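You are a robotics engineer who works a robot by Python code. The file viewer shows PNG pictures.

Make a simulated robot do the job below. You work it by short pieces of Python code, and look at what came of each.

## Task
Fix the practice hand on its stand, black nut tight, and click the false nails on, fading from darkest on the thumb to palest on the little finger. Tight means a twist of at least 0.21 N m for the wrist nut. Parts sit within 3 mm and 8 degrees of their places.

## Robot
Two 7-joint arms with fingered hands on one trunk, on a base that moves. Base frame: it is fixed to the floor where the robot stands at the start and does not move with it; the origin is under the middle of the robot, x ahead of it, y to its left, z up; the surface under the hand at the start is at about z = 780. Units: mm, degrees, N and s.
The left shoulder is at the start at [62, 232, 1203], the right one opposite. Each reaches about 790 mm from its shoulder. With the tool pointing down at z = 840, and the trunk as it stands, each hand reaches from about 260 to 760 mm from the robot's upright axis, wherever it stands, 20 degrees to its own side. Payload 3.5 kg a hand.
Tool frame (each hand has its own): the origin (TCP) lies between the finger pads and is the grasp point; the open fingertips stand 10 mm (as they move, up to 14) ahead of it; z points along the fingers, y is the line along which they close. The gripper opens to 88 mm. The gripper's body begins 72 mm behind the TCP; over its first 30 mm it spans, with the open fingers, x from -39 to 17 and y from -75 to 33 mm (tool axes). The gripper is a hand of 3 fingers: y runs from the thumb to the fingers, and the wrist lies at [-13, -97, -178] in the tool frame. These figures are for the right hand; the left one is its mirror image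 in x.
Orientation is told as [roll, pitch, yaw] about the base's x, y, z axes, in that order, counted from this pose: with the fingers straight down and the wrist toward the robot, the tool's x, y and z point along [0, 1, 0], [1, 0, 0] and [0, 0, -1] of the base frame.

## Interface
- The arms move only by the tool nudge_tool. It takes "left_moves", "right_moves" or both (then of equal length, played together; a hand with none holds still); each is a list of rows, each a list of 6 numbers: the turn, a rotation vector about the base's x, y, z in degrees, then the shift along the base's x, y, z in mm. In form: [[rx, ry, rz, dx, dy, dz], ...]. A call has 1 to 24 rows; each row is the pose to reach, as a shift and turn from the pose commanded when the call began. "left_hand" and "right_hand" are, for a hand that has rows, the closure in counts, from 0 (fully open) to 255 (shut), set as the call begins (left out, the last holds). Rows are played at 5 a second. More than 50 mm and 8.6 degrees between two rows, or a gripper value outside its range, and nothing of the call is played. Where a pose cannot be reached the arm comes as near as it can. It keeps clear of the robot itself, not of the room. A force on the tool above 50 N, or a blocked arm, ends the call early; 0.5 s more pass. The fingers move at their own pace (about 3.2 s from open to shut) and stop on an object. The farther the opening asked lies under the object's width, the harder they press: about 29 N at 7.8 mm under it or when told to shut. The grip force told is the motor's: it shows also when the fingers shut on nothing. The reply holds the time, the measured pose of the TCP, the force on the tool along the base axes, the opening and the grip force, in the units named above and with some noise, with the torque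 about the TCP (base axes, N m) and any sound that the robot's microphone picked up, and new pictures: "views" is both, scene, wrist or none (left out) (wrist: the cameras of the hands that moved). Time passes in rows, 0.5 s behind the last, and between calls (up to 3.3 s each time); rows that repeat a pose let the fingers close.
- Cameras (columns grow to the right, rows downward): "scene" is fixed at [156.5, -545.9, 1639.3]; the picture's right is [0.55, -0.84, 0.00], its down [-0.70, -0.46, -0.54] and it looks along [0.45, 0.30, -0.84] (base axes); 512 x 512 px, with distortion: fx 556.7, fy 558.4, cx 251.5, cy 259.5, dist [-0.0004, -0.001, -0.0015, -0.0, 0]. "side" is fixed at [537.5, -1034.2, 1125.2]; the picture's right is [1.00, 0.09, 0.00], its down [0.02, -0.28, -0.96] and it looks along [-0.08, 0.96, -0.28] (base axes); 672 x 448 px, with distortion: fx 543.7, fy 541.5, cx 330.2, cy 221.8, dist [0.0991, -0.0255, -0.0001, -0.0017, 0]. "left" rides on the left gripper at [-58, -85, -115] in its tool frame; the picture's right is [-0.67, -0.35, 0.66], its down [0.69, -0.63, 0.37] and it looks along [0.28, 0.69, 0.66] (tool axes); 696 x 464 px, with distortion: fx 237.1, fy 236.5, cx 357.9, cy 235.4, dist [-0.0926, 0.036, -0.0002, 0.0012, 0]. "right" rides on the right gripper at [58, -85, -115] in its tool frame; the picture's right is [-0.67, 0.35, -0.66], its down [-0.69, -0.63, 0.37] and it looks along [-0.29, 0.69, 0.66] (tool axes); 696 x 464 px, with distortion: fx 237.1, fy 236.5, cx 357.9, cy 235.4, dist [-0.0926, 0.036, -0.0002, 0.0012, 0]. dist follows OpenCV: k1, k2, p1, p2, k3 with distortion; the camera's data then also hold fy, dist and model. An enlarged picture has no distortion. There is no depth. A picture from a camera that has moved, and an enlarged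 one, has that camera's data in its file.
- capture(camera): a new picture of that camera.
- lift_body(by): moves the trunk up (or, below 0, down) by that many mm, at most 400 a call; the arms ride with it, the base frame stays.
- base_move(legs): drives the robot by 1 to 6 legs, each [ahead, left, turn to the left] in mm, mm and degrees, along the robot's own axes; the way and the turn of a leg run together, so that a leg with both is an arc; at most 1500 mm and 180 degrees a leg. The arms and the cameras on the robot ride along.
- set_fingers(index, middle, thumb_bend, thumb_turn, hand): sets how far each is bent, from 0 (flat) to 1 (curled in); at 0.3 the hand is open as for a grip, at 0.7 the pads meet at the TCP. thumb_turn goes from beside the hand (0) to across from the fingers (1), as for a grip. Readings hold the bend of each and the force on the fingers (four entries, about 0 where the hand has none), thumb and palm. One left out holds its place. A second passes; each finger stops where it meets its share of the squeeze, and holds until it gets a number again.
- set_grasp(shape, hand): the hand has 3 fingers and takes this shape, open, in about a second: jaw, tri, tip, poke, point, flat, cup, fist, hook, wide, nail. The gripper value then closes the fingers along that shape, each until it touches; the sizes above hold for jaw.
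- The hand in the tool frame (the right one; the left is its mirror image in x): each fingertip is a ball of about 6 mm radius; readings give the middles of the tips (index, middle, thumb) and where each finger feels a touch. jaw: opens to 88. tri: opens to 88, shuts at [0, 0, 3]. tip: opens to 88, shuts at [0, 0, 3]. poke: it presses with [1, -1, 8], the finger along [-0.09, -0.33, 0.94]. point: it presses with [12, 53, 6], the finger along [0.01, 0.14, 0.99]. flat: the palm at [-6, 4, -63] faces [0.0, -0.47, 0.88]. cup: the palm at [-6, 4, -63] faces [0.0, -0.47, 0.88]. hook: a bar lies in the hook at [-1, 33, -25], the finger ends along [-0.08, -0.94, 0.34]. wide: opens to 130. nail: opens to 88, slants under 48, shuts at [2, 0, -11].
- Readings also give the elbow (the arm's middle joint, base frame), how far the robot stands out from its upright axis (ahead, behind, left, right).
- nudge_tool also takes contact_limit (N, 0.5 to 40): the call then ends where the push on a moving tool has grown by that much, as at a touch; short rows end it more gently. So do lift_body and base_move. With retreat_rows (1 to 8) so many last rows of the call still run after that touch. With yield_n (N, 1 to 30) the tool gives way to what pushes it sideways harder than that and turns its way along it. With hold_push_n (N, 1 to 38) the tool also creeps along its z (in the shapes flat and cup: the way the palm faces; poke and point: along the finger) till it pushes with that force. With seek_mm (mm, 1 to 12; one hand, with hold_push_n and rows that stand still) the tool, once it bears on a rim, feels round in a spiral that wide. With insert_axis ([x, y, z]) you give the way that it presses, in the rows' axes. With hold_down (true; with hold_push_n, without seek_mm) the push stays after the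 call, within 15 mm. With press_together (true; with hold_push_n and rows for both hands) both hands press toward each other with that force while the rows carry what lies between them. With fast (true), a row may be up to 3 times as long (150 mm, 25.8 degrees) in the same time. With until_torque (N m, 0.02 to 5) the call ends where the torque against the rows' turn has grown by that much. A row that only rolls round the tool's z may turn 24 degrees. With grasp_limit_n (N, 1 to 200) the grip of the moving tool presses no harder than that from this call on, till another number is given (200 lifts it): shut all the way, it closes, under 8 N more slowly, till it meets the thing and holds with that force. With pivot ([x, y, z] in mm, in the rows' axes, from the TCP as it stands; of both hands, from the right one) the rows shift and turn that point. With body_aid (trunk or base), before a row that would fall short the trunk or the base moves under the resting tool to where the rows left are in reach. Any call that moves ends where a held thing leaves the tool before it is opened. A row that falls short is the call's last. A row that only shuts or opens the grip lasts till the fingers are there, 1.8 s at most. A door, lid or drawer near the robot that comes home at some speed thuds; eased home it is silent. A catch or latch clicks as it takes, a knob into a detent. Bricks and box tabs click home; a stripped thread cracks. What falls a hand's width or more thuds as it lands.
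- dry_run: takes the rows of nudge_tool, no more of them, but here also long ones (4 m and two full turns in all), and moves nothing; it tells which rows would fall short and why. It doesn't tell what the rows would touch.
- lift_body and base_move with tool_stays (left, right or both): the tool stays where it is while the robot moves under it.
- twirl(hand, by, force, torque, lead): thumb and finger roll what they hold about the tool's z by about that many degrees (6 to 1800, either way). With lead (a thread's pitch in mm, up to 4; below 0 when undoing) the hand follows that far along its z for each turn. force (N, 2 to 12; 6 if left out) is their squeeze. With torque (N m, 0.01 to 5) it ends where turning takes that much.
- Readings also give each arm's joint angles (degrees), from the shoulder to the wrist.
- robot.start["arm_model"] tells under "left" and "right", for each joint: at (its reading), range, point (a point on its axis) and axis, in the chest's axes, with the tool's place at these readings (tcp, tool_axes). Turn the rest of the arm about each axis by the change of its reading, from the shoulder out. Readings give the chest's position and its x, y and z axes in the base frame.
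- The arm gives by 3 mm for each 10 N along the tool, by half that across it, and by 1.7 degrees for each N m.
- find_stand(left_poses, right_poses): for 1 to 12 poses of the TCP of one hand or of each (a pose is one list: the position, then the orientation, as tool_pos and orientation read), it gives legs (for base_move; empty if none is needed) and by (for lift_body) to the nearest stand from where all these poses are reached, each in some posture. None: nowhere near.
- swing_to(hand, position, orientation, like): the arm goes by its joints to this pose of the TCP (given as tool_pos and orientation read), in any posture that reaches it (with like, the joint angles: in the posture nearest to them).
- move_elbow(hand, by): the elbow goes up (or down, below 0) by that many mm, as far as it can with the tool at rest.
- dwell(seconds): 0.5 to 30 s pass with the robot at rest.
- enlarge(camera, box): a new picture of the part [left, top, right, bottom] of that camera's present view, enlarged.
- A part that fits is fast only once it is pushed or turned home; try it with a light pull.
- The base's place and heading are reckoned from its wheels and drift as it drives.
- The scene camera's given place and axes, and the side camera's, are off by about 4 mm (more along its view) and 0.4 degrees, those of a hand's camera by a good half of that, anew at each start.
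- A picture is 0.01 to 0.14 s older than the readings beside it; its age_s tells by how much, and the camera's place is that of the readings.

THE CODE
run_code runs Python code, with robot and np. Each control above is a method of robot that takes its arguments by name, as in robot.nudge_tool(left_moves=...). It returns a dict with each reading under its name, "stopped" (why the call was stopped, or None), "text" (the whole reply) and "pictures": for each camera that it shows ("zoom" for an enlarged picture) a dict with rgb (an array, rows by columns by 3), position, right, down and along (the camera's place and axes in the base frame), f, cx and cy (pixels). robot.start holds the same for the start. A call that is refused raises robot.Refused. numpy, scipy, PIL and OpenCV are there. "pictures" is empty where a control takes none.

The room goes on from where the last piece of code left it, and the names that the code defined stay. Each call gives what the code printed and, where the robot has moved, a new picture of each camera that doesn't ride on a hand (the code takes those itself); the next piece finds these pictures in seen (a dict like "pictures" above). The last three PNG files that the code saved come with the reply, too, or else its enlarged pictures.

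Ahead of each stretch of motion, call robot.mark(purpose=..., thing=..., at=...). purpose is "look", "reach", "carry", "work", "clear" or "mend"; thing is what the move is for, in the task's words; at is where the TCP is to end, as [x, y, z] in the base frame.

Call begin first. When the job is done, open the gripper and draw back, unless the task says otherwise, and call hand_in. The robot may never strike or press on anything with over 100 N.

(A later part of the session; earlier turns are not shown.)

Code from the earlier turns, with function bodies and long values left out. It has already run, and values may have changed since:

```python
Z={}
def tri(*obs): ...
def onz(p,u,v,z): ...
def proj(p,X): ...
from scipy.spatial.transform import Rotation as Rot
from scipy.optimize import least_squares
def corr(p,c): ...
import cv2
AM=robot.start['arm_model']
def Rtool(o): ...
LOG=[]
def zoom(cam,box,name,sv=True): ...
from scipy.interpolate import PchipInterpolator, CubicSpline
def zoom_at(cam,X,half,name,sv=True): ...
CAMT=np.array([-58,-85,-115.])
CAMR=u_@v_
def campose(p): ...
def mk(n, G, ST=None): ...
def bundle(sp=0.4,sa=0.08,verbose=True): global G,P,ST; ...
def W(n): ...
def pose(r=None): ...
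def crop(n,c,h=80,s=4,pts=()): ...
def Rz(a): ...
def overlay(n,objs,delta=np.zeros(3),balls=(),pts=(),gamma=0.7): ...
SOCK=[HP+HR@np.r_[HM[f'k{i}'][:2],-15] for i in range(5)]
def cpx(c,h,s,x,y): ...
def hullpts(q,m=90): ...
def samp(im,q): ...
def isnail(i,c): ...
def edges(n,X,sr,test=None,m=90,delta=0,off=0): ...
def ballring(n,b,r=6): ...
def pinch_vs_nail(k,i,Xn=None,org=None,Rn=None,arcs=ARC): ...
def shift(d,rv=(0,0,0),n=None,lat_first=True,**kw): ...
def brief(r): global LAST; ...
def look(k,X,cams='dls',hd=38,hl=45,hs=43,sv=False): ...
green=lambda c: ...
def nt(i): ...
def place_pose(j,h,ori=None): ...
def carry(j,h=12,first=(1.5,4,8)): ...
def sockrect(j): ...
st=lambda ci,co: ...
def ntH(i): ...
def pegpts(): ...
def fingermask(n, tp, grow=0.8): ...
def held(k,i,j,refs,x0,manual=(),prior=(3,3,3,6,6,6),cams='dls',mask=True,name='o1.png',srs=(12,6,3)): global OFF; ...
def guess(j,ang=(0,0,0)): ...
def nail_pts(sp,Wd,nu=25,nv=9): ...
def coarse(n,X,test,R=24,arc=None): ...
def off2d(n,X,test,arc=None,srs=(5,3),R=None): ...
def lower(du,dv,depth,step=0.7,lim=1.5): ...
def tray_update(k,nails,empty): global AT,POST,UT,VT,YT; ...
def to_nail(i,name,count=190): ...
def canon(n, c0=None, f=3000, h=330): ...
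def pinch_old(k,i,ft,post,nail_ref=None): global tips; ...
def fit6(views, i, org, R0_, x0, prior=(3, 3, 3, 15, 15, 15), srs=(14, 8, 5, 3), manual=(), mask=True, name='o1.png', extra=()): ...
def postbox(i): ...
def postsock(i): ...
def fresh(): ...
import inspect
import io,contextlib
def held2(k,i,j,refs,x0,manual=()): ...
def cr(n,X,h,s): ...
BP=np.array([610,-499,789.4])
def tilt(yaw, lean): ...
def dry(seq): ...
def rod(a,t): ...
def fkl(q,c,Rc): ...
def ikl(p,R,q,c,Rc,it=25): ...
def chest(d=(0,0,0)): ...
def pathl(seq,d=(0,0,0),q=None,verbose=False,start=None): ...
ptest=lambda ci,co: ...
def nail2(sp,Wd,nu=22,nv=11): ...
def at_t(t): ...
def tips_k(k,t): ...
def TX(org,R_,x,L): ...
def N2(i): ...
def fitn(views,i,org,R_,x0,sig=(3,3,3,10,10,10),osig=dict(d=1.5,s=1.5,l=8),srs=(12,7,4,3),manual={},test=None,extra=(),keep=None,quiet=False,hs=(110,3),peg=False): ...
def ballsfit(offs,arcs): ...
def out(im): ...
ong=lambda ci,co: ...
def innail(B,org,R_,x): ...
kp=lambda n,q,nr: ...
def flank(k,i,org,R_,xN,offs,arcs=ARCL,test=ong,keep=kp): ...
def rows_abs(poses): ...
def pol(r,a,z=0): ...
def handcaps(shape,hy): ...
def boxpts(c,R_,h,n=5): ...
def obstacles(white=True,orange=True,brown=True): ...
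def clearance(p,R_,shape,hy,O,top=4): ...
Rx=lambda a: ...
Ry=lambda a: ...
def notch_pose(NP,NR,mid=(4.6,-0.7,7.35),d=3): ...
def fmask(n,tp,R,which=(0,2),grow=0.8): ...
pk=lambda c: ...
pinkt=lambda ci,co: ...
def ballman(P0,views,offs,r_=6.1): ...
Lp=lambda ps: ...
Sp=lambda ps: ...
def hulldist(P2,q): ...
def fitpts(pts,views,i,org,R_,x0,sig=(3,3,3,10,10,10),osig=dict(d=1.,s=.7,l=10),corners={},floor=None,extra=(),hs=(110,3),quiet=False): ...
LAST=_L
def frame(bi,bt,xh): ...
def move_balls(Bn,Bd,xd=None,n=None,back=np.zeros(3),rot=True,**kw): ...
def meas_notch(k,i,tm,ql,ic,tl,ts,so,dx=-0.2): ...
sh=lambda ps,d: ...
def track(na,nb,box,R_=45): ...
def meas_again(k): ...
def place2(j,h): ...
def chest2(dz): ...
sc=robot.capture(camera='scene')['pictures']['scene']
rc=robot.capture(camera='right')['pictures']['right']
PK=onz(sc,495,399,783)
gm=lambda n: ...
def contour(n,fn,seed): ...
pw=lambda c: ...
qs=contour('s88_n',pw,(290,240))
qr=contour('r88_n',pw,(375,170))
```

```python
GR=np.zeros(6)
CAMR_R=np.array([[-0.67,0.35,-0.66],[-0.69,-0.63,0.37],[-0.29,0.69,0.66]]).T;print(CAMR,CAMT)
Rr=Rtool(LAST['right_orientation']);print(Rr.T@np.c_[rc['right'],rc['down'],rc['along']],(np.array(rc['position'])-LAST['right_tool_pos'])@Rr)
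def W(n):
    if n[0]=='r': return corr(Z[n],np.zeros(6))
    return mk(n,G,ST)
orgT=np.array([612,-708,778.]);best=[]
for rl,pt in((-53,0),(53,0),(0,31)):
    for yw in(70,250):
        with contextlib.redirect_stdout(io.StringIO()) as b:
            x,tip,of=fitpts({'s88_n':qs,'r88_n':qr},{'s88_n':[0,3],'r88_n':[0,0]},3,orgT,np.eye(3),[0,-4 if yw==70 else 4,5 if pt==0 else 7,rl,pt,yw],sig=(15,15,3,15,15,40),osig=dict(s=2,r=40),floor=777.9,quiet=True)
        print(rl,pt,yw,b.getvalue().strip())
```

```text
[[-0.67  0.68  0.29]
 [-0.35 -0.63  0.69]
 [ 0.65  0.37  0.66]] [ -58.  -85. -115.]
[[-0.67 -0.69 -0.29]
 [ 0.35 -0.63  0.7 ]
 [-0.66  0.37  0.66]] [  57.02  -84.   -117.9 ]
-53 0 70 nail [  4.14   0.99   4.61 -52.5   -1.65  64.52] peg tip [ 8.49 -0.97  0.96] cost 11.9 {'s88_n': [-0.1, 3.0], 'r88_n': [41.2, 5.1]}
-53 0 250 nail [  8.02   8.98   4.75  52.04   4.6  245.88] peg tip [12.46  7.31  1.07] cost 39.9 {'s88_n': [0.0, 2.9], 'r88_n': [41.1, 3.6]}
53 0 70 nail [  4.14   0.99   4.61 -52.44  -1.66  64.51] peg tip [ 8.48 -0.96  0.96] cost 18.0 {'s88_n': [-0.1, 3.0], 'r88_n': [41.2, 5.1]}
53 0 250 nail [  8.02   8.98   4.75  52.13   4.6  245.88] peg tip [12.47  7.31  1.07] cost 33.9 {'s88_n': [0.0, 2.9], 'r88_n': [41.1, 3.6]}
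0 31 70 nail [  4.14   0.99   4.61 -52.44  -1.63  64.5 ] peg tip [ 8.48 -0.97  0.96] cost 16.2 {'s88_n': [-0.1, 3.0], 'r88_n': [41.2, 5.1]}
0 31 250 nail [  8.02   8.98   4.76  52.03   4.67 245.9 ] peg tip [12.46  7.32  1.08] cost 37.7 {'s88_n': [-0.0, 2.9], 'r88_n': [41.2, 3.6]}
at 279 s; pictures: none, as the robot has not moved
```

```python
x,tip,of=fitpts({'s88_n':qs,'r88_n':qr},{'s88_n':[0,3],'r88_n':[40,5]},3,orgT,np.eye(3),[4,1,4.6,-52,0,64],sig=(15,15,3,15,15,40),osig=dict(s=2,r=40),floor=777.9,hs=(150,3))
NP=TX(orgT,np.eye(3),x,[0,0,0])[0];NA=x[5];TT=778.
cc,e=tri((W('s88_n'),381,198-3),(W('r88_n'),451-41.2,183-5.1));print('cloth corner',cc,e,(cc-NP)@Rz(NA))
AX={h:[np.array(a)/np.linalg.norm(a) for a in AM[h]['axis']] for h in('left','right')};PT={h:np.array(AM[h]['point']) for h in AX};LIM={h:np.array(AM[h]['range']).T for h in AX}
def fkh(h,q,c,Rc):
    m=AM[h];R=Rc.copy();t=np.array(c,float);P=[];A=[]
    for i in range(7):
        P.append(R@PT[h][i]+t);A.append(R@AX[h][i]);Ri=rod(AX[h][i],np.radians(q[i]-m['at'][i]));t=t+R@(PT[h][i]-Ri@PT[h][i]);R=R@Ri
    return R@np.array(m['tcp'])+t,R@np.array(m['tool_axes']).T,np.array(P),np.array(A)
def ikh(h,p,R,q,c,Rc,it=25):
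    q=np.array(q,float);lo,hi=LIM[h]
    for _ in range(it):
        x,Rq,P,A=fkh(h,q,c,Rc);e=np.r_[p-x,200*Rot.from_matrix(R@Rq.T).as_rotvec()]
        J=np.r_[np.cross(A,x-P).T,200*A.T]*np.pi/180
        g=np.clip(lo+25-q,0,None)-np.clip(q-hi+25,0,None);Ji=J.T@np.linalg.inv(J@J.T+0.03*np.eye(6))
        dq=Ji@e+(np.eye(7)-Ji@J)@g*0.2;q=np.clip(q+dq*min(1,10/np.abs(dq).max()),lo+[3,3,3,12,3,3,3],hi-3)
        if np.abs(dq).max()<0.2:break
    return q,np.linalg.norm(e),P
def rpose(): return np.array(LAST['right_tool_pos'],float),Rtool(LAST['right_orientation'])
def pathh(h,seq,ch=None,verbose=True):
    c,Rc=ch or chest();q=np.array(LAST[h+'_joint angles']);p0,R0_=np.array(LAST[h+'_tool_pos']),Rtool(LAST[h+'_orientation']);res=[]
    for nm,p,R in seq:
        rv=Rot.from_matrix(R@R0_.T).as_rotvec();E=0
        for t in np.linspace(0,1,9)[1:]:
            q,e,P=ikh(h,p0+(p-p0)*t,Rot.from_rotvec(rv*t).as_matrix()@R0_,q,c,Rc);E=max(E,e)
        mg=min((q-LIM[h][0]).min(),(LIM[h][1]-q).min());res.append((E,mg));p0,R0_=p,R
        if verbose: print(f'{nm:12s}',q.round(0),'err %.0f mg %.0f turn %.0f'%(E,mg,np.degrees(np.linalg.norm(rv))),'elb',P[3].round(0),'wr',P[5].round(0))
    return np.array(res)
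print(LIM['right'],fkh('right',LAST['right_joint angles'],*chest())[2].round(0))
def holder_in_nail(gam=83.):
    z=np.array([0,np.sin(np.radians(gam)),np.cos(np.radians(gam))]);y=np.array([1.,0,0]);return np.c_[np.cross(y,z),y,z]
TK=np.array([[-1,0,0],[0,1,0],[0,0,-1.]])
def nailframe(az,el):
    # the holder points along azimuth az, el degrees downward, index above
    v=pol(np.cos(np.radians(el)),az,-np.sin(np.radians(el)));w=pol(1,az+90);return np.c_[np.cross(v,w),v,w]
HO=np.array([520,-540,870.])
for dz in(142,60):
  for az,el in((30,35),(50,35),(10,45)):
    print('== trunk',dz,az,el);N_=nailframe(az,el)
    pathh('right',[('tip over',NP+[0,0,15],Rtool([0,-30,10])),('peg',NP+[-5,3,8],tilt(64.5,60)),('present',HO,N_@holder_in_nail()),('brown peg',BP+[0,0,8],tilt(65,60))],chest2(dz))
    pathh('left',[('take',HO,N_@TK),('place',SOCK[3]+[0,0,15],tilt(-108,0))],chest2(dz))
```

```text
nail [  4.14   0.99   4.61 -52.5   -1.65  64.52] peg tip [ 8.48 -0.96  0.96] cost 11.4 {'s88_n': [-0.0, 3.0], 'r88_n': [41.2, 5.1]}
cloth corner [ 630.  -710.4  780.6] [0.0, 0.0] [  2.9  -13.97  -2.01]
[[ -66.  -23. -147.    2. -164. -164. -172.]
 [ 170.  147.  147.  144.  164.  164.  172.]] [[  26. -497. 1203.]
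 [   6. -561. 1203.]
 [   3. -618. 1273.]
 [  15. -769. 1423.]
 [  71. -802. 1352.]
 [ 167. -819. 1184.]
 [ 193. -827. 1136.]]
== trunk 142 30 35
tip over     [-63. 144.  41.  89. -27. -61. 169.] err 459 mg 3 turn 45 elb [ 126. -794. 1335.] wr [ 368. -811. 1182.]
peg          [-63. 144.  27.  90. -27. -84. 134.] err 489 mg 3 turn 73 elb [ 122. -799. 1331.] wr [ 322. -851. 1132.]
present      [ -63.  144.   42.  112.  -36. -102.  169.] err 465 mg 3 turn 77 elb [ 126. -794. 1335.] wr [ 320. -718. 1138.]
brown peg    [ -63.  144.   39.  115.    5. -111.  123.] err 568 mg 3 turn 77 elb [ 125. -795. 1334.] wr [ 304. -716. 1124.]
take         [ 11. -20. -22.  78. -41. -31. 161.] err 9 mg 3 turn 167 elb [ 154. -222.  928.] wr [ 358. -424.  911.]
place        [ 59.  73. -82. 106. -74.  47.  97.] err 1 mg 38 turn 174 elb [ 374.   96. 1175.] wr [ 509. -116. 1036.]
== trunk 142 50 35
tip over     [-63. 144.  41.  89. -27. -61. 169.] err 459 mg 3 turn 45 elb [ 126. -794. 1335.] wr [ 368. -811. 1182.]
peg          [-63. 144.  27.  90. -27. -84. 134.] err 489 mg 3 turn 73 elb [ 122. -799. 1331.] wr [ 322. -851. 1132.]
present      [-63. 144.  40.  98. -64. -87. 169.] err 459 mg 3 turn 79 elb [ 125. -795. 1334.] wr [ 349. -777. 1155.]
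brown peg    [ -63.  144.   39.  114.    4. -108.  121.] err 563 mg 3 turn 79 elb [ 125. -795. 1334.] wr [ 307. -716. 1126.]
take         [ 12. -20. -19.  71. -72. -48. 169.] err 169 mg 3 turn 176 elb [ 157. -222.  928.] wr [ 359. -418.  871.]
place        [116.   2. 144. 104. -69. -90. 169.] err 482 mg 3 turn 171 elb [ 397. -269. 1295.] wr [ 545.  -77. 1142.]
== trunk 142 10 45
tip over     [-63. 144.  41.  89. -27. -61. 169.] err 459 mg 3 turn 45 elb [ 126. -794. 1335.] wr [ 368. -811. 1182.]
peg          [-63. 144.  27.  90. -27. -84. 134.] err 489 mg 3 turn 73 elb [ 122. -799. 1331.] wr [ 322. -851. 1132.]
present      [ -63.  144.   45.  121.   -7. -105.  169.] err 467 mg 3 turn 77 elb [ 126. -793. 1336.] wr [ 299. -674. 1140.]
brown peg    [ -63.  144.   38.  115.    7. -114.  125.] err 573 mg 3 turn 77 elb [ 125. -795. 1334.] wr [ 300. -717. 1120.]
take         [ 24.   3. -36.  83.  14. -37. 148.] err 0 mg 24 turn 165 elb [ 253. -140.  926.] wr [ 413. -378.  930.]
place        [  85.   70. -117.  105.  -42.   32.   80.] err 1 mg 30 turn 168 elb [ 405.   57. 1239.] wr [ 509. -116. 1036.]
== trunk 60 30 35
tip over     [-63. 144.  47.  87. -36. -42. 169.] err 293 mg 3 turn 45 elb [ 167. -804. 1233.] wr [ 412. -807. 1082.]
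peg          [-63. 144.  34.  89. -40. -57. 124.] err 300 mg 3 turn 73 elb [ 164. -807. 1229.] wr [ 370. -839. 1031.]
present      [-63. 144.  47. 110. -48. -77. 169.] err 278 mg 3 turn 77 elb [ 167. -804. 1233.] wr [ 358. -713. 1038.]
brown peg    [-63. 144.  48. 112.  -1. -77.  99.] err 394 mg 3 turn 77 elb [ 167. -803. 1233.] wr [ 355. -705. 1039.]
take         [ 16. -16. -31.  99. -25. -54. 160.] err 0 mg 7 turn 167 elb [ 180. -217.  836.] wr [ 356. -429.  915.]
place        [  93.   86. -106.  120.  -61.   42.   98.] err 1 mg 24 turn 174 elb [ 389.   98. 1186.] wr [ 509. -116. 1035.]
== trunk 60 50 35
tip over     [-63. 144.  47.  87. -36. -42. 169.] err 293 mg 3 turn 45 elb [ 167. -804. 1233.] wr [ 412. -807. 1082.]
peg          [-63. 144.  34.  89. -40. -57. 124.] err 300 mg 3 turn 73 elb [ 164. -807. 1229.] wr [ 370. -839. 1031.]
present      [-63. 144.  45.  98. -78. -70. 169.] err 306 mg 3 turn 79 elb [ 167. -804. 1232.] wr [ 385. -771. 1049.]
brown peg    [-63. 144.  48. 112.  -1. -77.  99.] err 394 mg 3 turn 79 elb [ 167. -803. 1233.] wr [ 355. -704. 1040.]
take         [ 13. -20. -29.  89. -57. -60. 169.] err 118 mg 3 turn 176 elb [ 158. -227.  840.] wr [ 347. -442.  865.]
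place        [136.   6. 144. 119. -74. -90. 169.] err 437 mg 3 turn 171 elb [ 394. -279. 1281.] wr [ 523.  -79. 1120.]
== trunk 60 10 45
tip over     [-63. 144.  47.  87. -36. -42. 169.] err 293 mg 3 turn 45 elb [ 167. -804. 1233.] wr [ 412. -807. 1082.]
peg          [-63. 144.  34.  89. -40. -57. 124.] err 300 mg 3 turn 73 elb [ 164. -807. 1229.] wr [ 370. -839. 1031.]
present      [-63. 144.  48. 120. -15. -82. 169.] err 280 mg 3 turn 77 elb [ 167. -803. 1233.] wr [ 329. -675. 1033.]
brown peg    [-63. 144.  48. 112.  -1. -77.  99.] err 395 mg 3 turn 77 elb [ 167. -803. 1233.] wr [ 354. -705. 1038.]
take         [ 26.   0. -30. 103.  20. -59. 149.] err 0 mg 23 turn 165 elb [ 259. -156.  833.] wr [ 413. -378.  930.]
place        [ 108.   83. -125.  120.  -47.   35.   89.] err 0 mg 22 turn 168 elb [ 399.   77. 1218.] wr [ 509. -116. 1035.]
at 279 s; pictures: v168.png
```

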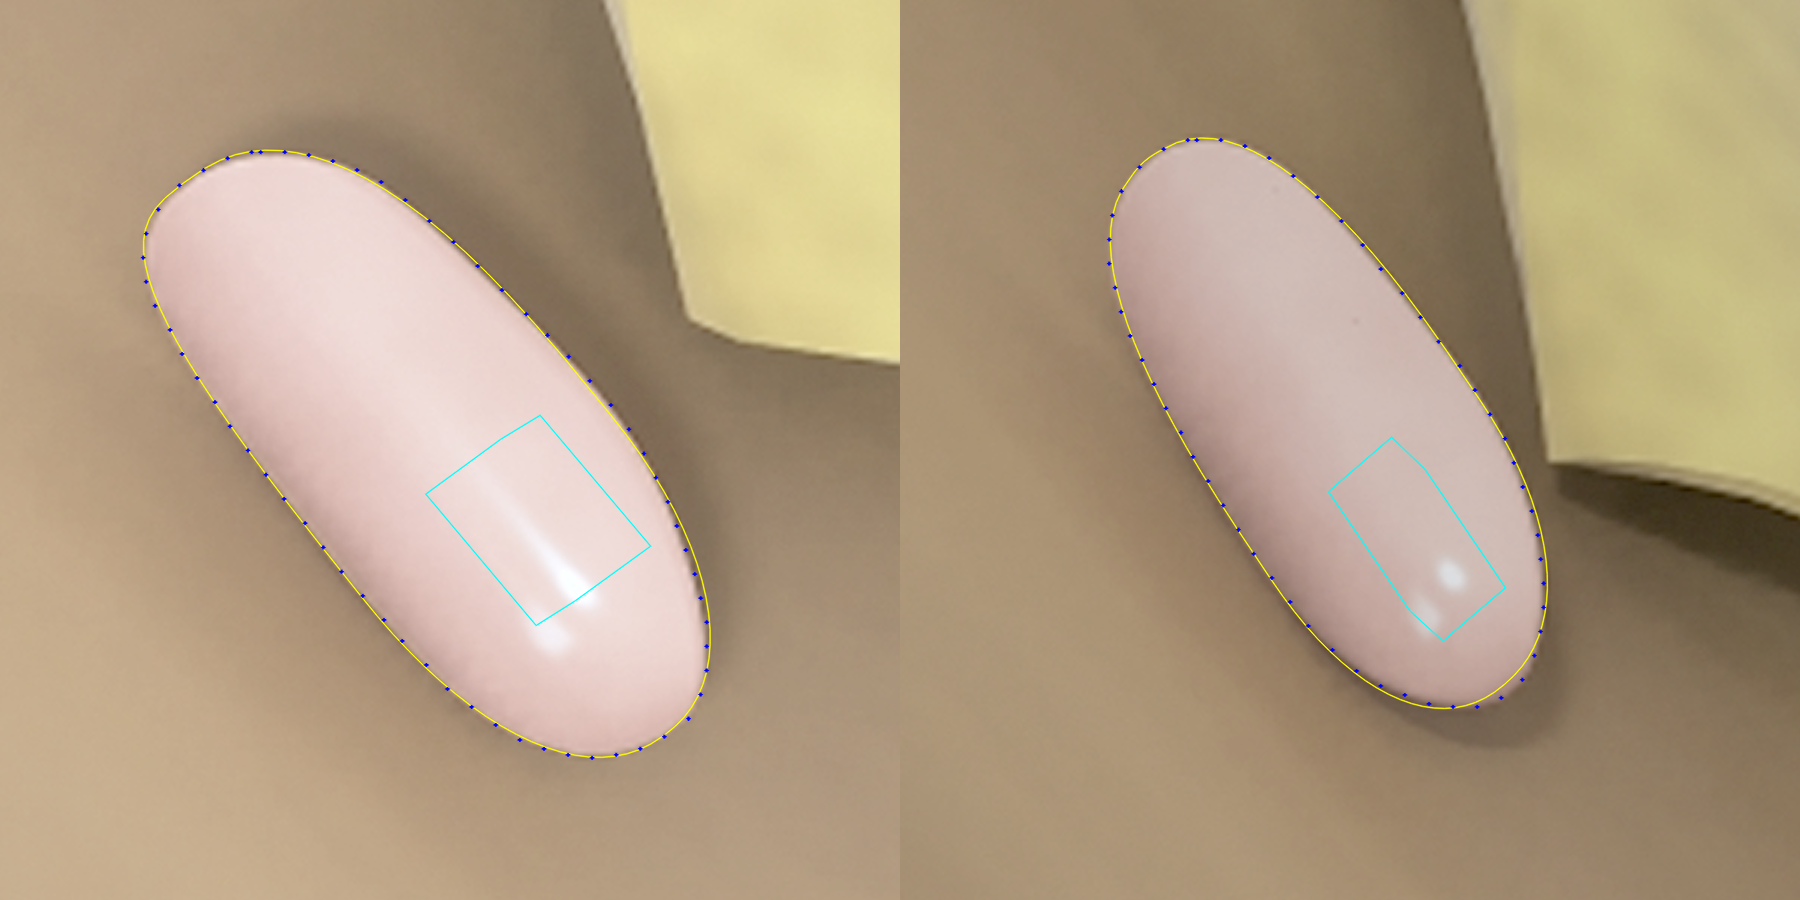

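```python
def ikh(h,p,R,q,c,Rc,it=30):
    lo,hi=LIM[h];q0=np.array(q,float);mid=(lo+hi)/2;hw=(hi-lo)/2
    def f(q):
        x,Rq,P,A=fkh(h,q,c,Rc);f.J=np.r_[np.cross(A,x-P).T,200*A.T]*np.pi/180;f.P=P;s_=(q-mid)/hw
        f.J=np.r_[f.J,0.02*np.eye(7),np.diag(0.9*7*s_**6/hw)]
        return np.r_[x-p,200*Rot.from_matrix(Rq@R.T).as_rotvec(),0.02*(q-q0),0.9*s_**7]
    def J(q): f(q);return f.J
    s=least_squares(f,np.clip(q0,lo+2,hi-2),jac=J,bounds=(lo+1,hi-1),max_nfev=it);f(s.x);return s.x,np.linalg.norm(s.fun[:6]),f.P
HO=np.array([520,-540,870.])
for az,el in((10,25),(25,25),(-10,25)):
    print('==',az,el);N_=nailframe(az,el)
    pathh('right',[('tip over',NP+[8,-4,15],tilt(64.5,28)),('peg',NP+[-5,3,8],tilt(64.5,60)),('present',HO,N_@holder_in_nail()),('brown peg',BP+[0,0,8],tilt(65,60))],chest2(42))
    pathh('left',[('mid',HO+[0,80,30],tilt(-30,20)),('take',HO,N_@TK),('mid',np.array([500,-380,910]),tilt(-50,30)),('place',SOCK[3]+[0,0,15],tilt(-108,0))],chest2(42))
```

```text
== 10 25
tip over     [ 61.  49. -46.  68. 106. -52. -62.] err 0 mg 58 turn 86 elb [ 232. -792.  992.] wr [ 517. -771.  959.]
peg          [ 40.  48. -37.  87.  58. -22. -62.] err 0 mg 57 turn 32 elb [ 158. -795.  926.] wr [ 436. -731.  890.]
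present      [ 12.  20. -19. 112.  65.  -4. -41.] err 0 mg 32 turn 81 elb [  51. -665.  811.] wr [ 329. -608.  856.]
brown peg    [ 33.  10. -25.  96.  25. -50. -50.] err 0 mg 33 turn 81 elb [ 174. -625.  828.] wr [ 435. -528.  896.]
mid          [ 75.  44. -60. 114.  69. -79. 100.] err 0 mg 30 turn 69 elb [ 474.  -62. 1031.] wr [ 470. -348. 1061.]
take         [ 25.   1. -33. 105.   2. -48. 141.] err 0 mg 24 turn 89 elb [ 251. -151.  809.] wr [ 397. -381.  899.]
mid          [ 68.  64. -58. 118.  95. -51.  55.] err 0 mg 26 turn 94 elb [ 442.   39. 1059.] wr [ 512. -240. 1056.]
place        [ 45.  82. -41. 122. 129. -68. -35.] err 0 mg 22 turn 65 elb [ 363.  129. 1071.] wr [ 509. -116. 1035.]
== 25 25
tip over     [ 61.  49. -46.  68. 106. -52. -62.] err 0 mg 58 turn 86 elb [ 232. -792.  992.] wr [ 517. -771.  959.]
peg          [ 40.  48. -37.  87.  58. -22. -62.] err 0 mg 57 turn 32 elb [ 158. -795.  926.] wr [ 436. -731.  890.]
present      [ 16.  24. -15. 106. 124. -23. -80.] err 0 mg 38 turn 80 elb [  71. -693.  823.] wr [ 354. -655.  856.]
brown peg    [ 33.   9. -25.  96.  25. -50. -51.] err 0 mg 32 turn 80 elb [ 173. -622.  827.] wr [ 435. -528.  896.]
mid          [ 75.  44. -60. 114.  69. -79. 100.] err 0 mg 30 turn 69 elb [ 474.  -62. 1031.] wr [ 470. -348. 1061.]
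take         [ 19. -10. -34. 102. -24. -52. 155.] err 0 mg 13 turn 98 elb [ 203. -195.  810.] wr [ 361. -418.  900.]
mid          [ 66.  63. -54. 118.  95. -53.  55.] err 0 mg 26 turn 105 elb [ 440.   38. 1048.] wr [ 512. -240. 1056.]
place        [ 42.  80. -38. 122. 128. -70. -33.] err 0 mg 22 turn 65 elb [ 361.  129. 1061.] wr [ 509. -116. 1035.]
== -10 25
tip over     [ 61.  49. -46.  68. 106. -52. -62.] err 0 mg 58 turn 86 elb [ 232. -792.  992.] wr [ 517. -771.  959.]
peg          [ 40.  48. -37.  87.  58. -22. -62.] err 0 mg 57 turn 32 elb [ 158. -795.  926.] wr [ 436. -731.  890.]
present      [  2. -11. -11. 114.  36.  -7. -41.] err 0 mg 12 turn 84 elb [  37. -503.  803.] wr [ 318. -539.  856.]
brown peg    [ 33.   9. -24.  96.  25. -50. -52.] err 0 mg 32 turn 85 elb [ 172. -620.  827.] wr [ 435. -528.  896.]
mid          [ 75.  44. -60. 114.  69. -79. 100.] err 0 mg 30 turn 69 elb [ 474.  -62. 1031.] wr [ 470. -348. 1061.]
take         [ 36.  18. -37. 100.  37. -37. 122.] err 0 mg 41 turn 80 elb [335. -96. 841.] wr [ 459. -349.  899.]
mid          [ 69.  64. -58. 118.  95. -50.  55.] err 0 mg 26 turn 81 elb [ 442.   39. 1061.] wr [ 512. -240. 1056.]
place        [ 45.  82. -42. 122. 129. -68. -35.] err 0 mg 22 turn 65 elb [ 363.  129. 1072.] wr [ 509. -116. 1035.]
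at 279 s; pictures: none, as the robot has not moved
```

```python
def rbrief(r):
    global LAST
    LAST=r;LOG.append(r)
    skip=('left','chest','stands','trunk','robot x','right joints','right_shape','right_bend')
    print(' | '.join(l.replace('right_','') for l in r['text'].split('\n') if not l.startswith(skip)))
def rrows(poses):
    p0,R0_=rpose();return [np.r_[np.degrees(Rot.from_matrix(R@R0_.T).as_rotvec()),np.array(p)-p0].round(3).tolist() for p,R in poses]
def sweep(pts,knots,Rt,n,turn=(0.05,.9),piv=np.zeros(3),start=None):
    p0,R0_=start or pose();rv=Rot.from_matrix(Rt@R0_.T).as_rotvec();fi=PchipInterpolator(knots,np.array([p0+R0_@piv,*pts]));ps=[]
    for t_ in np.linspace(0,1,n+1)[1:]:
        e=0.25*t_+0.75*(3*t_*t_-2*t_**3);R_=Rot.from_rotvec(rv*np.clip((e-turn[0])/(turn[1]-turn[0]),0,1)).as_matrix()@R0_;ps.append((fi(e)-R_@piv,R_))
    return ps
NG=np.r_[NP[:2],TT];RB=np.array([0,-0.6,3.]);b1=NG+Rz(NA)@[3.3,-11,12.2];Rt=tilt(NA,28)
robot.mark(purpose='mend',thing='pink false nail',at=(b1-Rt@RB).round(1).tolist())
r=robot.lift_body(by=-100,tool_stays='left');rbrief(r);print(r['left_tool_pos'],r['chest position'])
ps=sweep([b1+[-25,-8,55],b1+[0,0,20]],[0,.85,1],Rt,22,piv=RB,start=rpose());print(robot.dry_run(right_moves=rrows(ps))['text'])
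```

```text
t: 281.3 | tool_pos: [242.5, -828.8, 893.9] | orientation: [0.2, 7.1, -15.2] | wrist_force: [-0.8, 0.6, -0.1] | ft_torque: [-0.03, -0.01, 0.01] | finger_gap: 87.9 | gripper_force: 0.1 | finger forces: [0.1, 0.0, 0.0, 0.0, 0.0, 0.1] | fingertips: [[5.2, 49.9, 2.1], [-10.0, 50.1, 3.1], [-0.6, -49.6, 1.2]] | joint angles: [16.0, 143.2, -49.6, 135.7, 50.9, -3.5, 76.1] | elbow: [13.1, -768.8, 1323.1]
[535.8, -442.2, 930.1] [67.2, -330.5, 1101.4]
every row is in reach
right fingertips at the last pose, as now bent (base frame): [[644.0, -660.0, 811.0], [656.0, -665.0, 816.0], [605.0, -752.0, 812.0]]
at 281 s; pictures: scene, side
```

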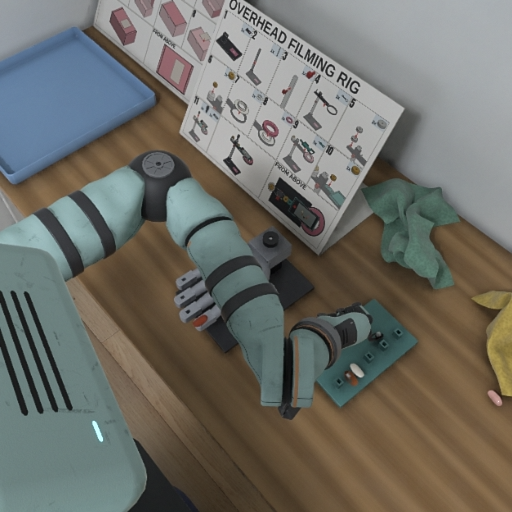

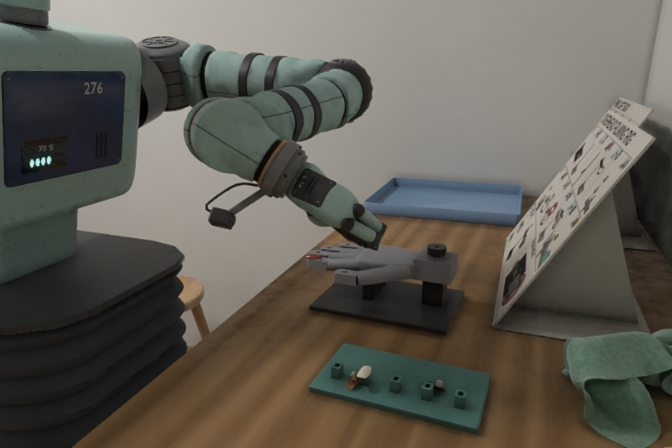

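```python
r=robot.set_grasp(shape='tip',hand='right');rbrief(r)
ps=sweep([b1+[-25,-8,55],b1+[0,0,16]],[0,.85,1],Rt,22,piv=RB,start=rpose())
r=robot.nudge_tool(right_moves=rrows(ps),right_hand=246);rbrief(r)
def rtips(r=None):
    r=r or LAST;return np.array(r['right_tool_pos'])+np.array(r['right_fingertips'])@Rtool(r['right_orientation']).T
CAMN={'d':'side','l':'left','s':'scene','r':'right'}
def look(k,X,cams='dls',hd=26,hl=52,hs=28,hr=52,sv=False):
    for c in cams: zoom_at(CAMN[c],X,{'d':hd,'l':hl,'s':hs,'r':hr}[c],f'{c}{k}_n',sv=sv)
look(89,NP+[5,-2,12],'rs',hr=60,hs=26)
print(proj(robot.capture(camera='left')['pictures']['left'],NP))
out(np.hstack([overlay(f'{c}89_n',[TX(orgT,np.eye(3),x,N2(3))],balls=rtips()[[0,2]],gamma=.6)[:460] for c in 'rs']))
```

```text
t: 282.2 | tool_pos: [242.8, -828.9, 893.5] | orientation: [0.1, 7.2, -15.2] | wrist_force: [0.2, -0.2, 0.2] | ft_torque: [0.0, -0.04, 0.0] | finger_gap: 83.1 | gripper_force: 0.1 | finger forces: [0.1, 0.0, 0.0, 0.0, 0.1, 0.0] | fingertips: [[-0.2, 48.6, 1.7], [-6.6, -2.8, -38.2], [-0.6, -49.6, 1.2]] | joint angles: [15.9, 143.1, -49.5, 135.7, 50.8, -3.5, 76.2] | elbow: [15.9, -770.5, 1324.5]
t: 288.1 | tool_pos: [625.9, -707.8, 811.5] | orientation: [-28.1, -0.9, 64.9] | wrist_force: [-0.4, -0.5, 0.1] | ft_torque: [0.0, 0.01, 0.01] | finger_gap: 3.3 | gripper_force: 0.2 | finger forces: [0.0, 0.0, 0.0, 0.1, 0.0, 0.1] | fingertips: [[0.8, 7.1, 3.6], [-6.5, -2.7, -40.4], [0.3, -7.6, 3.5]] | joint angles: [56.2, 45.2, -33.4, 71.6, 97.0, -62.3, -55.0] | elbow: [228.1, -784.8, 968.1]
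[[417.11  27.48]]
at 288 s; pictures: scene, side, v169.png
```

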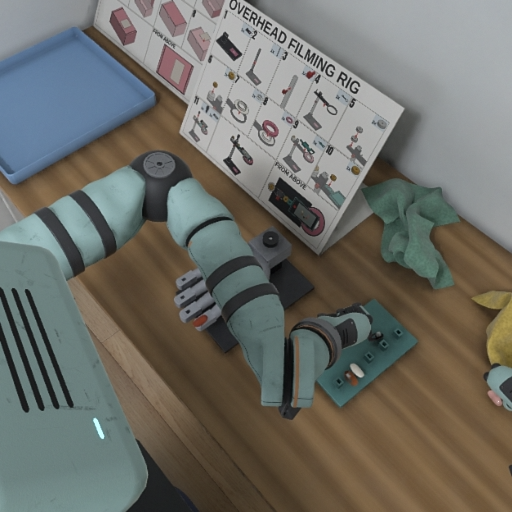

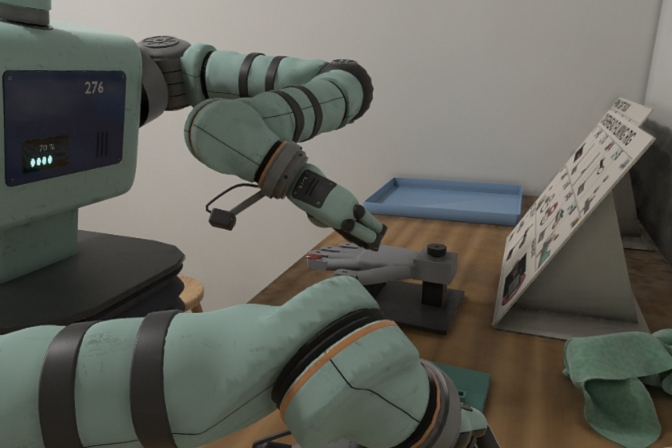

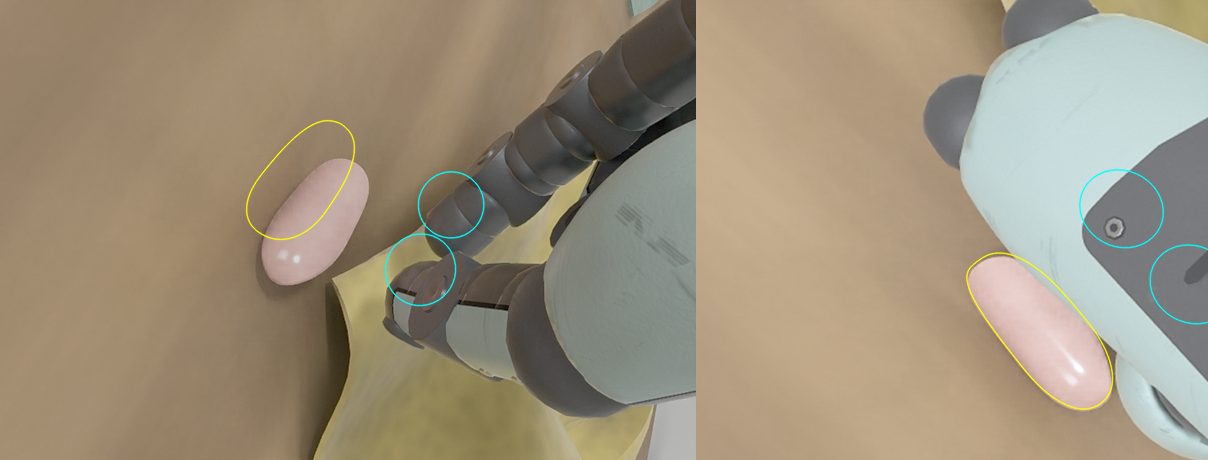

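```python
look(89,NP+[5,-2,12],'l',hl=24)
out(np.hstack([overlay(f'{c}89_n',[TX(orgT,np.eye(3),x,N2(3))],balls=rtips()[[0,2]],gamma=.6)[:460] for c in 'lr']))
print(Z['l89_n']['position'],Z['l89_n']['f'],Z['r89_n']['position'],Z['r89_n']['f'])
out(np.hstack([cr('l89_n',rtips()[0],110,4),cr('r89_n',rtips()[2],110,4)]))
```

```text
[ 386.2 -462.4  958.8] 2026.9 [ 493.1 -741.4  885.6] 871.8
at 288 s; pictures: v170.png, v171.png
```

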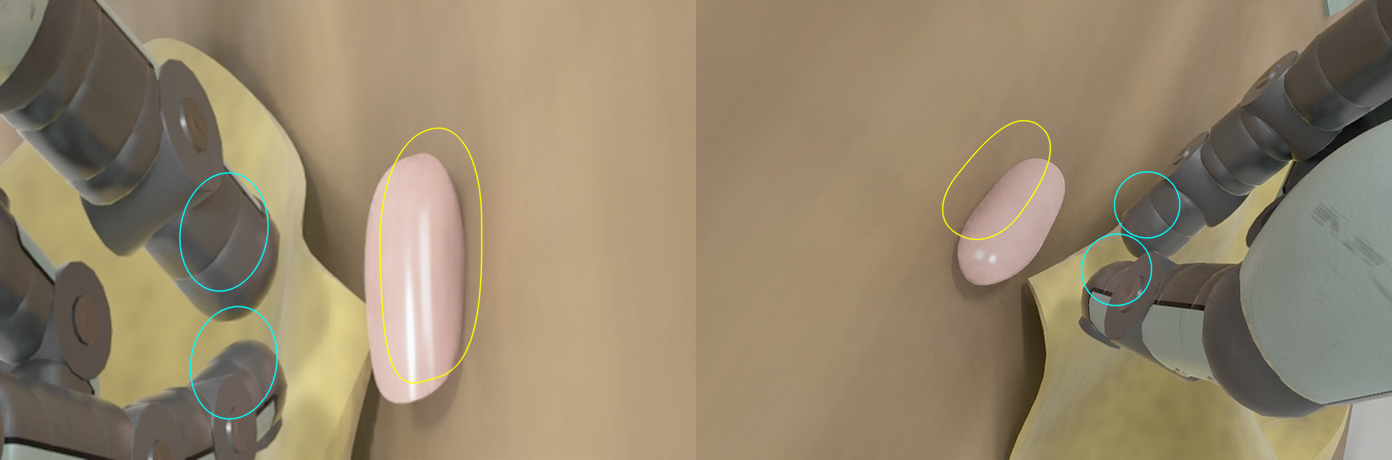

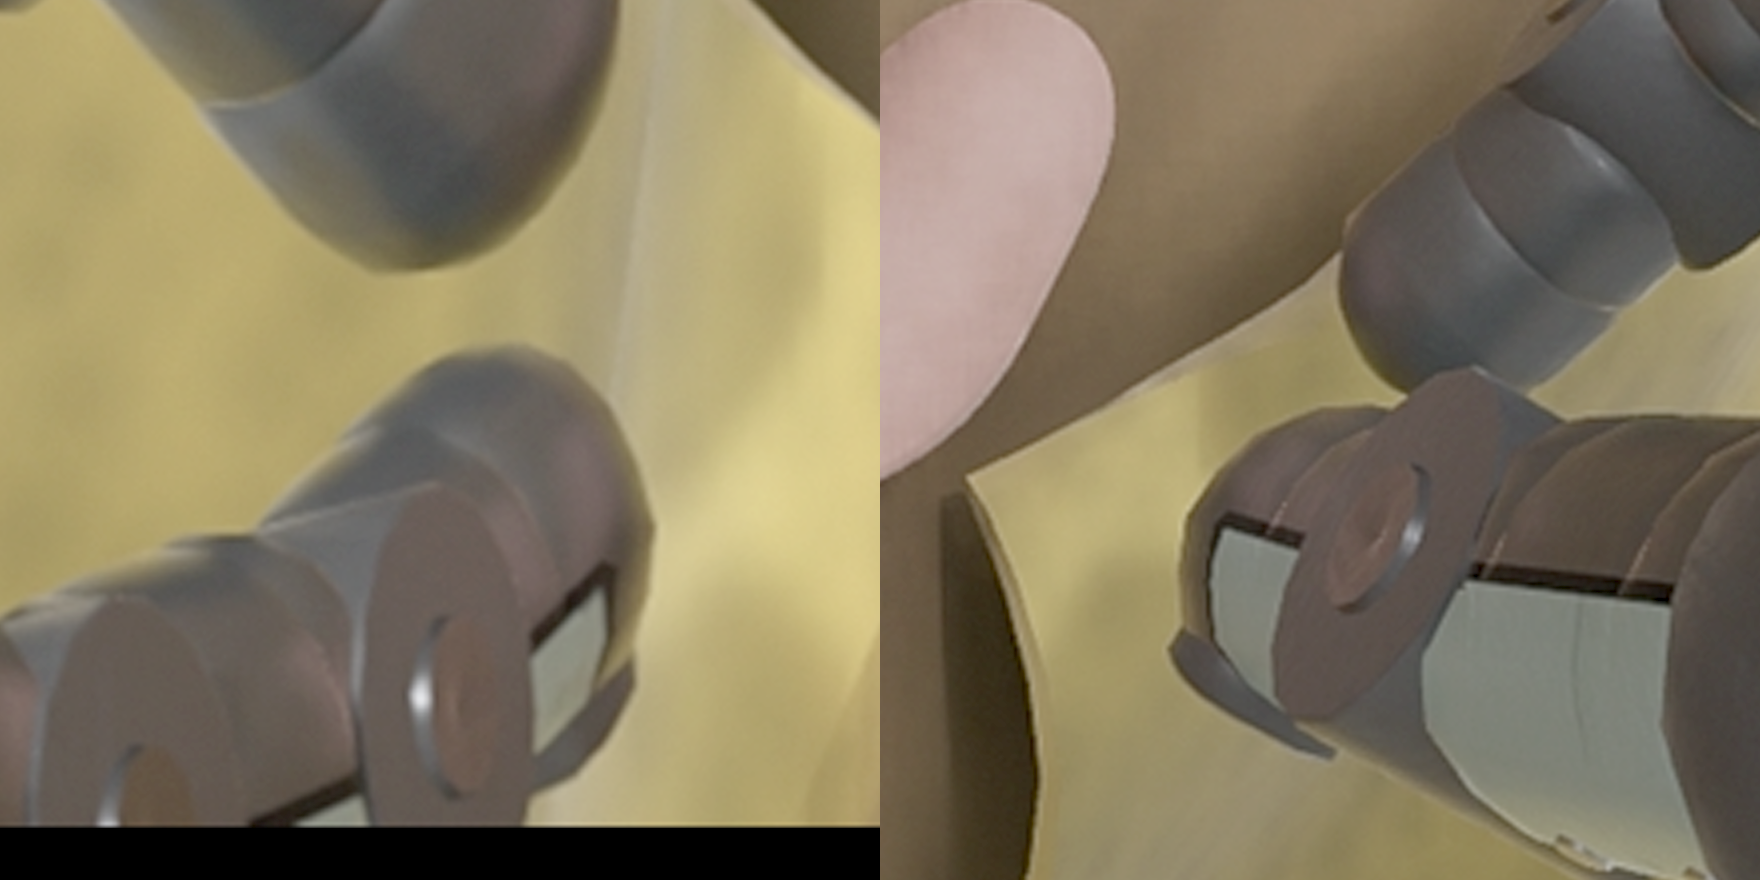

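```python
xK=x.copy();XK=TX(orgT,np.eye(3),xK,N2(3))
def offfit(n,X,q,o0=None):
    P2=proj(W(n),X);s=least_squares(lambda o:hulldist(P2+o,q),(np.mean(q,0)-P2.mean(0)) if o0 is None else np.array(o0)+0.01,loss='cauchy',f_scale=1.5);return s.x
of={'r89_n':offfit('r89_n',XK,contour('r89_n',pw,(315,220))),'l89_n':offfit('l89_n',XK,contour('l89_n',pw,(430,270)))};print(of)
cl=proj(W('l89_n'),rtips()[0])[0].round();cr_=proj(W('r89_n'),rtips()[2])[0].round()
A_=lambda ps:[cpx(cl,110,4,*p) for p in ps];B_=lambda ps:[cpx(cr_,110,4,p[0]-880,p[1]) for p in ps]
bi=ballman(rtips()[0],{'l89_n':A_([(440,360),(480,345),(540,350),(600,390),(635,450),(656,525)]),'r89_n':B_([(1348,225),(1339,290),(1355,345),(1400,390),(1530,388)])},of)
bt=ballman(rtips()[2],{'l89_n':A_([(305,225),(375,270),(440,266),(510,228),(575,150),(612,60)]),'r89_n':B_([(1370,406),(1310,408),(1250,435),(1205,480),(1183,520),(1180,590)])},of)
B=np.array([bi[0],bt[0]]);print(bi[1],bt[1],(B-NG)@Rz(NA),'readings',(rtips()[[0,2]]-NG)@Rz(NA))
cc,e=tri((W('s88_n'),381,195),(W('r89_n'),*(np.array([331,279])-of['r89_n'])));print('cloth corner',(cc-NG)@Rz(NA),e)
```

```text
{'r89_n': array([14.94, 38.9 ]), 'l89_n': array([-17.25,  23.25])}
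0.5 0.31 [[12.74 -7.97 27.71]
 [-2.84 -9.37 27.2 ]] readings [[ 10.64 -10.09  30.06]
 [ -4.06 -10.59  30.15]]
cloth corner [  2.94 -14.28   2.  ] [0.0, 0.0]
at 288 s; pictures: none, as the robot has not moved
```

```python
m0=B.mean(0)
path=[(-10.6,23),(-11.3,17),(-11.2,13.3),(-10.4,12),(-8.8,12),(-7.1,13.3),(-5.1,14.6),(-2.7,15.6),(-0.1,16.2),(3.2,16.4),(6.5,16.6),(8.5,19),(9,25)]
rows=[[0,0,0,*(NG+Rz(NA)@[3.4,a,b]-m0).round(2).tolist()] for a,b in path]
r=robot.nudge_tool(right_moves=rows,contact_limit=4);rbrief(r)
look(90,NG+Rz(NA)@[3,9,8],'rls',hr=60,hs=26,hl=24)
out(np.hstack([overlay(f'{c}90_n',[],gamma=.6)[:460] for c in 'lrs']))
```

```text
t: 291.3 | tool_pos: [608.0, -699.5, 808.0] | orientation: [-28.1, -0.9, 64.9] | wrist_force: [0.1, 0.6, -0.1] | ft_torque: [0.0, -0.01, -0.06] | finger_gap: 3.3 | gripper_force: 0.1 | finger forces: [0.0, 0.0, 0.0, 0.0, 0.1, 0.0] | fingertips: [[0.8, 7.1, 3.6], [-6.5, -2.7, -40.4], [0.3, -7.6, 3.5]] | joint angles: [53.2, 47.2, -33.5, 77.6, 95.0, -61.2, -51.7] | elbow: [214.1, -791.9, 960.7]
at 291 s; pictures: scene, side, v172.png
```

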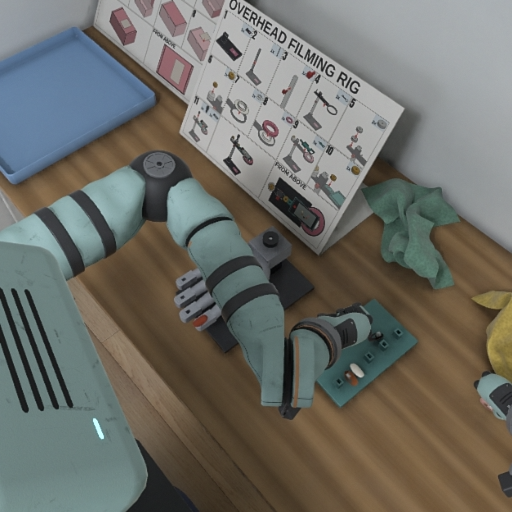

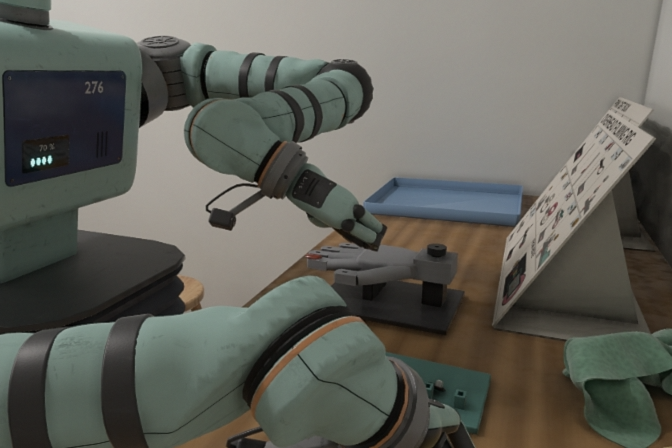

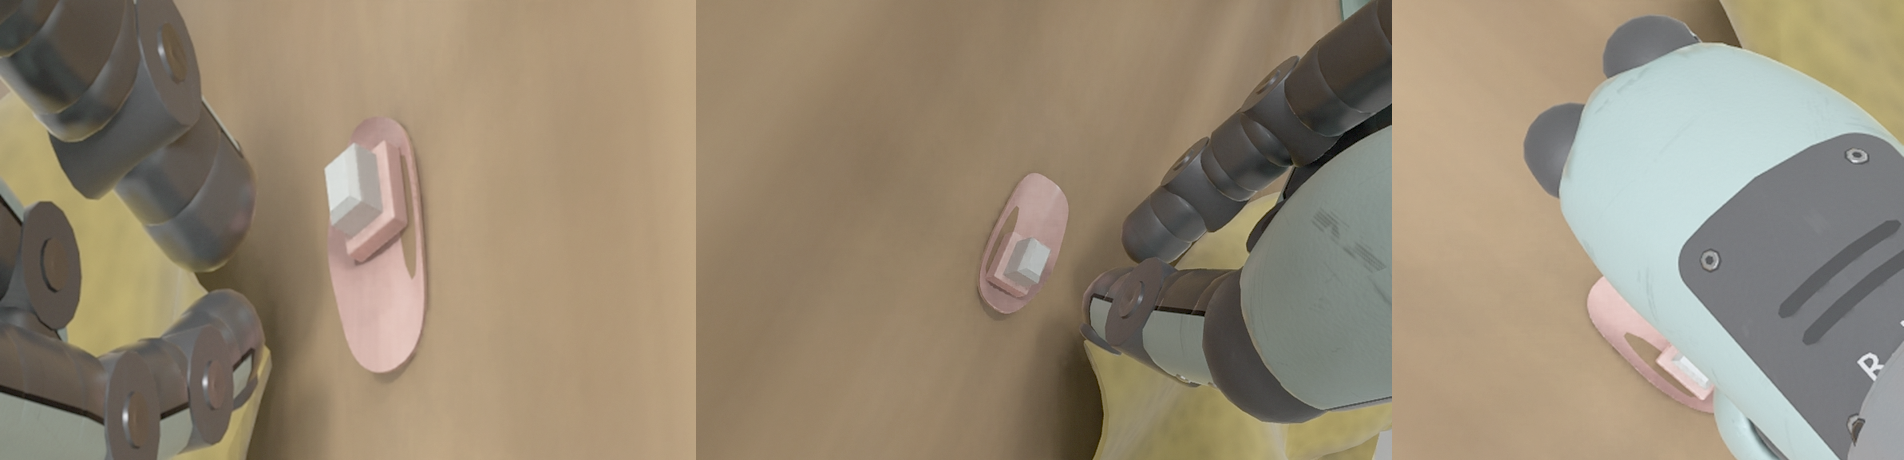

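```python
pw2=lambda c:(c[...,2]>0.78*c[...,1])&(c[...,0]>c[...,1]*1.12)
def hullcontour(n,fn,seed,step=7,tol=1.2):
    im=cv2.GaussianBlur(Z[n]['rgb'].astype(np.float32),(0,0),1);m=cv2.morphologyEx(fn(im).astype(np.uint8),cv2.MORPH_OPEN,np.ones((3,3),np.uint8))
    cs=cv2.findContours(m,cv2.RETR_EXTERNAL,cv2.CHAIN_APPROX_NONE)[0];c_=max(cs,key=lambda c:cv2.pointPolygonTest(c,tuple(map(float,seed)),True))[:,0].astype(float)
    c_=c_[hulldist(c_,c_)>-tol];d=c_-c_.mean(0);return (c_+0.5*d/np.linalg.norm(d,axis=1)[:,None])[::step]
grey=lambda c:(c[...,0]<1.17*c[...,1])&(c[...,2]>0.84*c[...,1])&(c[...,1]>70)&(c[...,0]>0.93*c[...,1])
def fitpts(pts,views,i,org,R_,x0,sig=(3,3,3,10,10,10),osig=dict(d=1.,s=.7,l=10,r=10),corners={},floor=None,extra=(),hs=(110,3),quiet=False,peg={}):
    ns=list(views);X0=np.r_[x0,np.concatenate([views[n] for n in ns])].astype(float);SG=np.r_[sig,np.concatenate([[osig[n[0]]]*2 for n in ns])];L=N2(i);cs={n:W(n) for n in ns}
    def f(X):
        r=[]
        for iv,n in enumerate(ns):
            off=X[6+2*iv:][:2]
            for D,M in((pts,L),(peg,pegpts())):
                if n in D and len(D[n]): r.append(hulldist(proj(cs[n],TX(org,R_,X[:6],M))+off,D[n])*min(1,4/np.sqrt(len(D[n]))))
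            for P_,uv in corners.get(n,[]): r.append(1.5*(proj(cs[n],TX(org,R_,X[:6],P_))[0]+off-uv))
        if floor is not None: r.append([(TX(org,R_,X[:6],pegpts())[:,2].min()-floor)/0.1])
        return np.concatenate(r+[(X-X0)/SG])
    s=least_squares(f,X0,loss='soft_l1',f_scale=1.0,x_scale=SG);X=s.x;x=X[:6];offs={n:X[6+2*iv:][:2] for iv,n in enumerate(ns)}
    tip=((TX(org,R_,x,[0,0,-6])-org)@R_)[0];print('nail',x,'peg tip',tip,'cost %.1f'%s.cost,{n:offs[n].round(1).tolist() for n in ns})
    if not quiet:
        ims=[];h_,s_=hs
        for n in ns:
            cc=(proj(cs[n],TX(org,R_,x,[4,0,0]))[0]+offs[n]).round();im=crop(n,cc,h_,s_);tr=lambda q:((np.asarray(q)-cc+h_)*s_*16).astype(np.int32)
            for P_,col in[(TX(org,R_,x,L),(255,255,0)),(TX(org,R_,x,pegpts()),(0,255,255))]+[(e,(0,255,0)) for e in extra]:
                cv2.polylines(im,[cv2.convexHull(tr(proj(cs[n],P_)+offs[n]))],True,col,1,cv2.LINE_AA,4)
            for q in list(pts.get(n,[]))+list(peg.get(n,[]))+[c_[1] for c_ in corners.get(n,[])]: cv2.circle(im,tuple(int(v) for v in tr(q)),24,(0,0,255),-1,cv2.LINE_AA,4)
            ims.append(im)
        out(np.hstack(ims))
    return x,tip,offs
P_={'l90_n':hullcontour('l90_n',pw2,(385,320)),'r90_n':hullcontour('r90_n',pw2,(344,200))};G_={'l90_n':hullcontour('l90_n',grey,(350,185),4),'r90_n':hullcontour('r90_n',grey,(334,260),3)}
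print(Z['l90_n']['f'])
x,tip,of2=fitpts(P_,{'l90_n':of['l89_n']*Z['l90_n']['f']/Z['l89_n']['f'],'r90_n':of['r89_n']},3,NG,Rz(NA),[2,17,4.2,-208,0,-12],sig=(8,8,.3,10,3,20),osig=dict(l=1,r=8),peg=G_,hs=(150,3))
```

```text
2033.7
nail [  -0.29   19.88    6.7  -204.45   -0.86   16.21] peg tip [-1.06 22.24 12.16] cost 80.5 {'l90_n': [-17.6, 24.1], 'r90_n': [6.6, 66.2]}
at 291 s; pictures: v173.png
```

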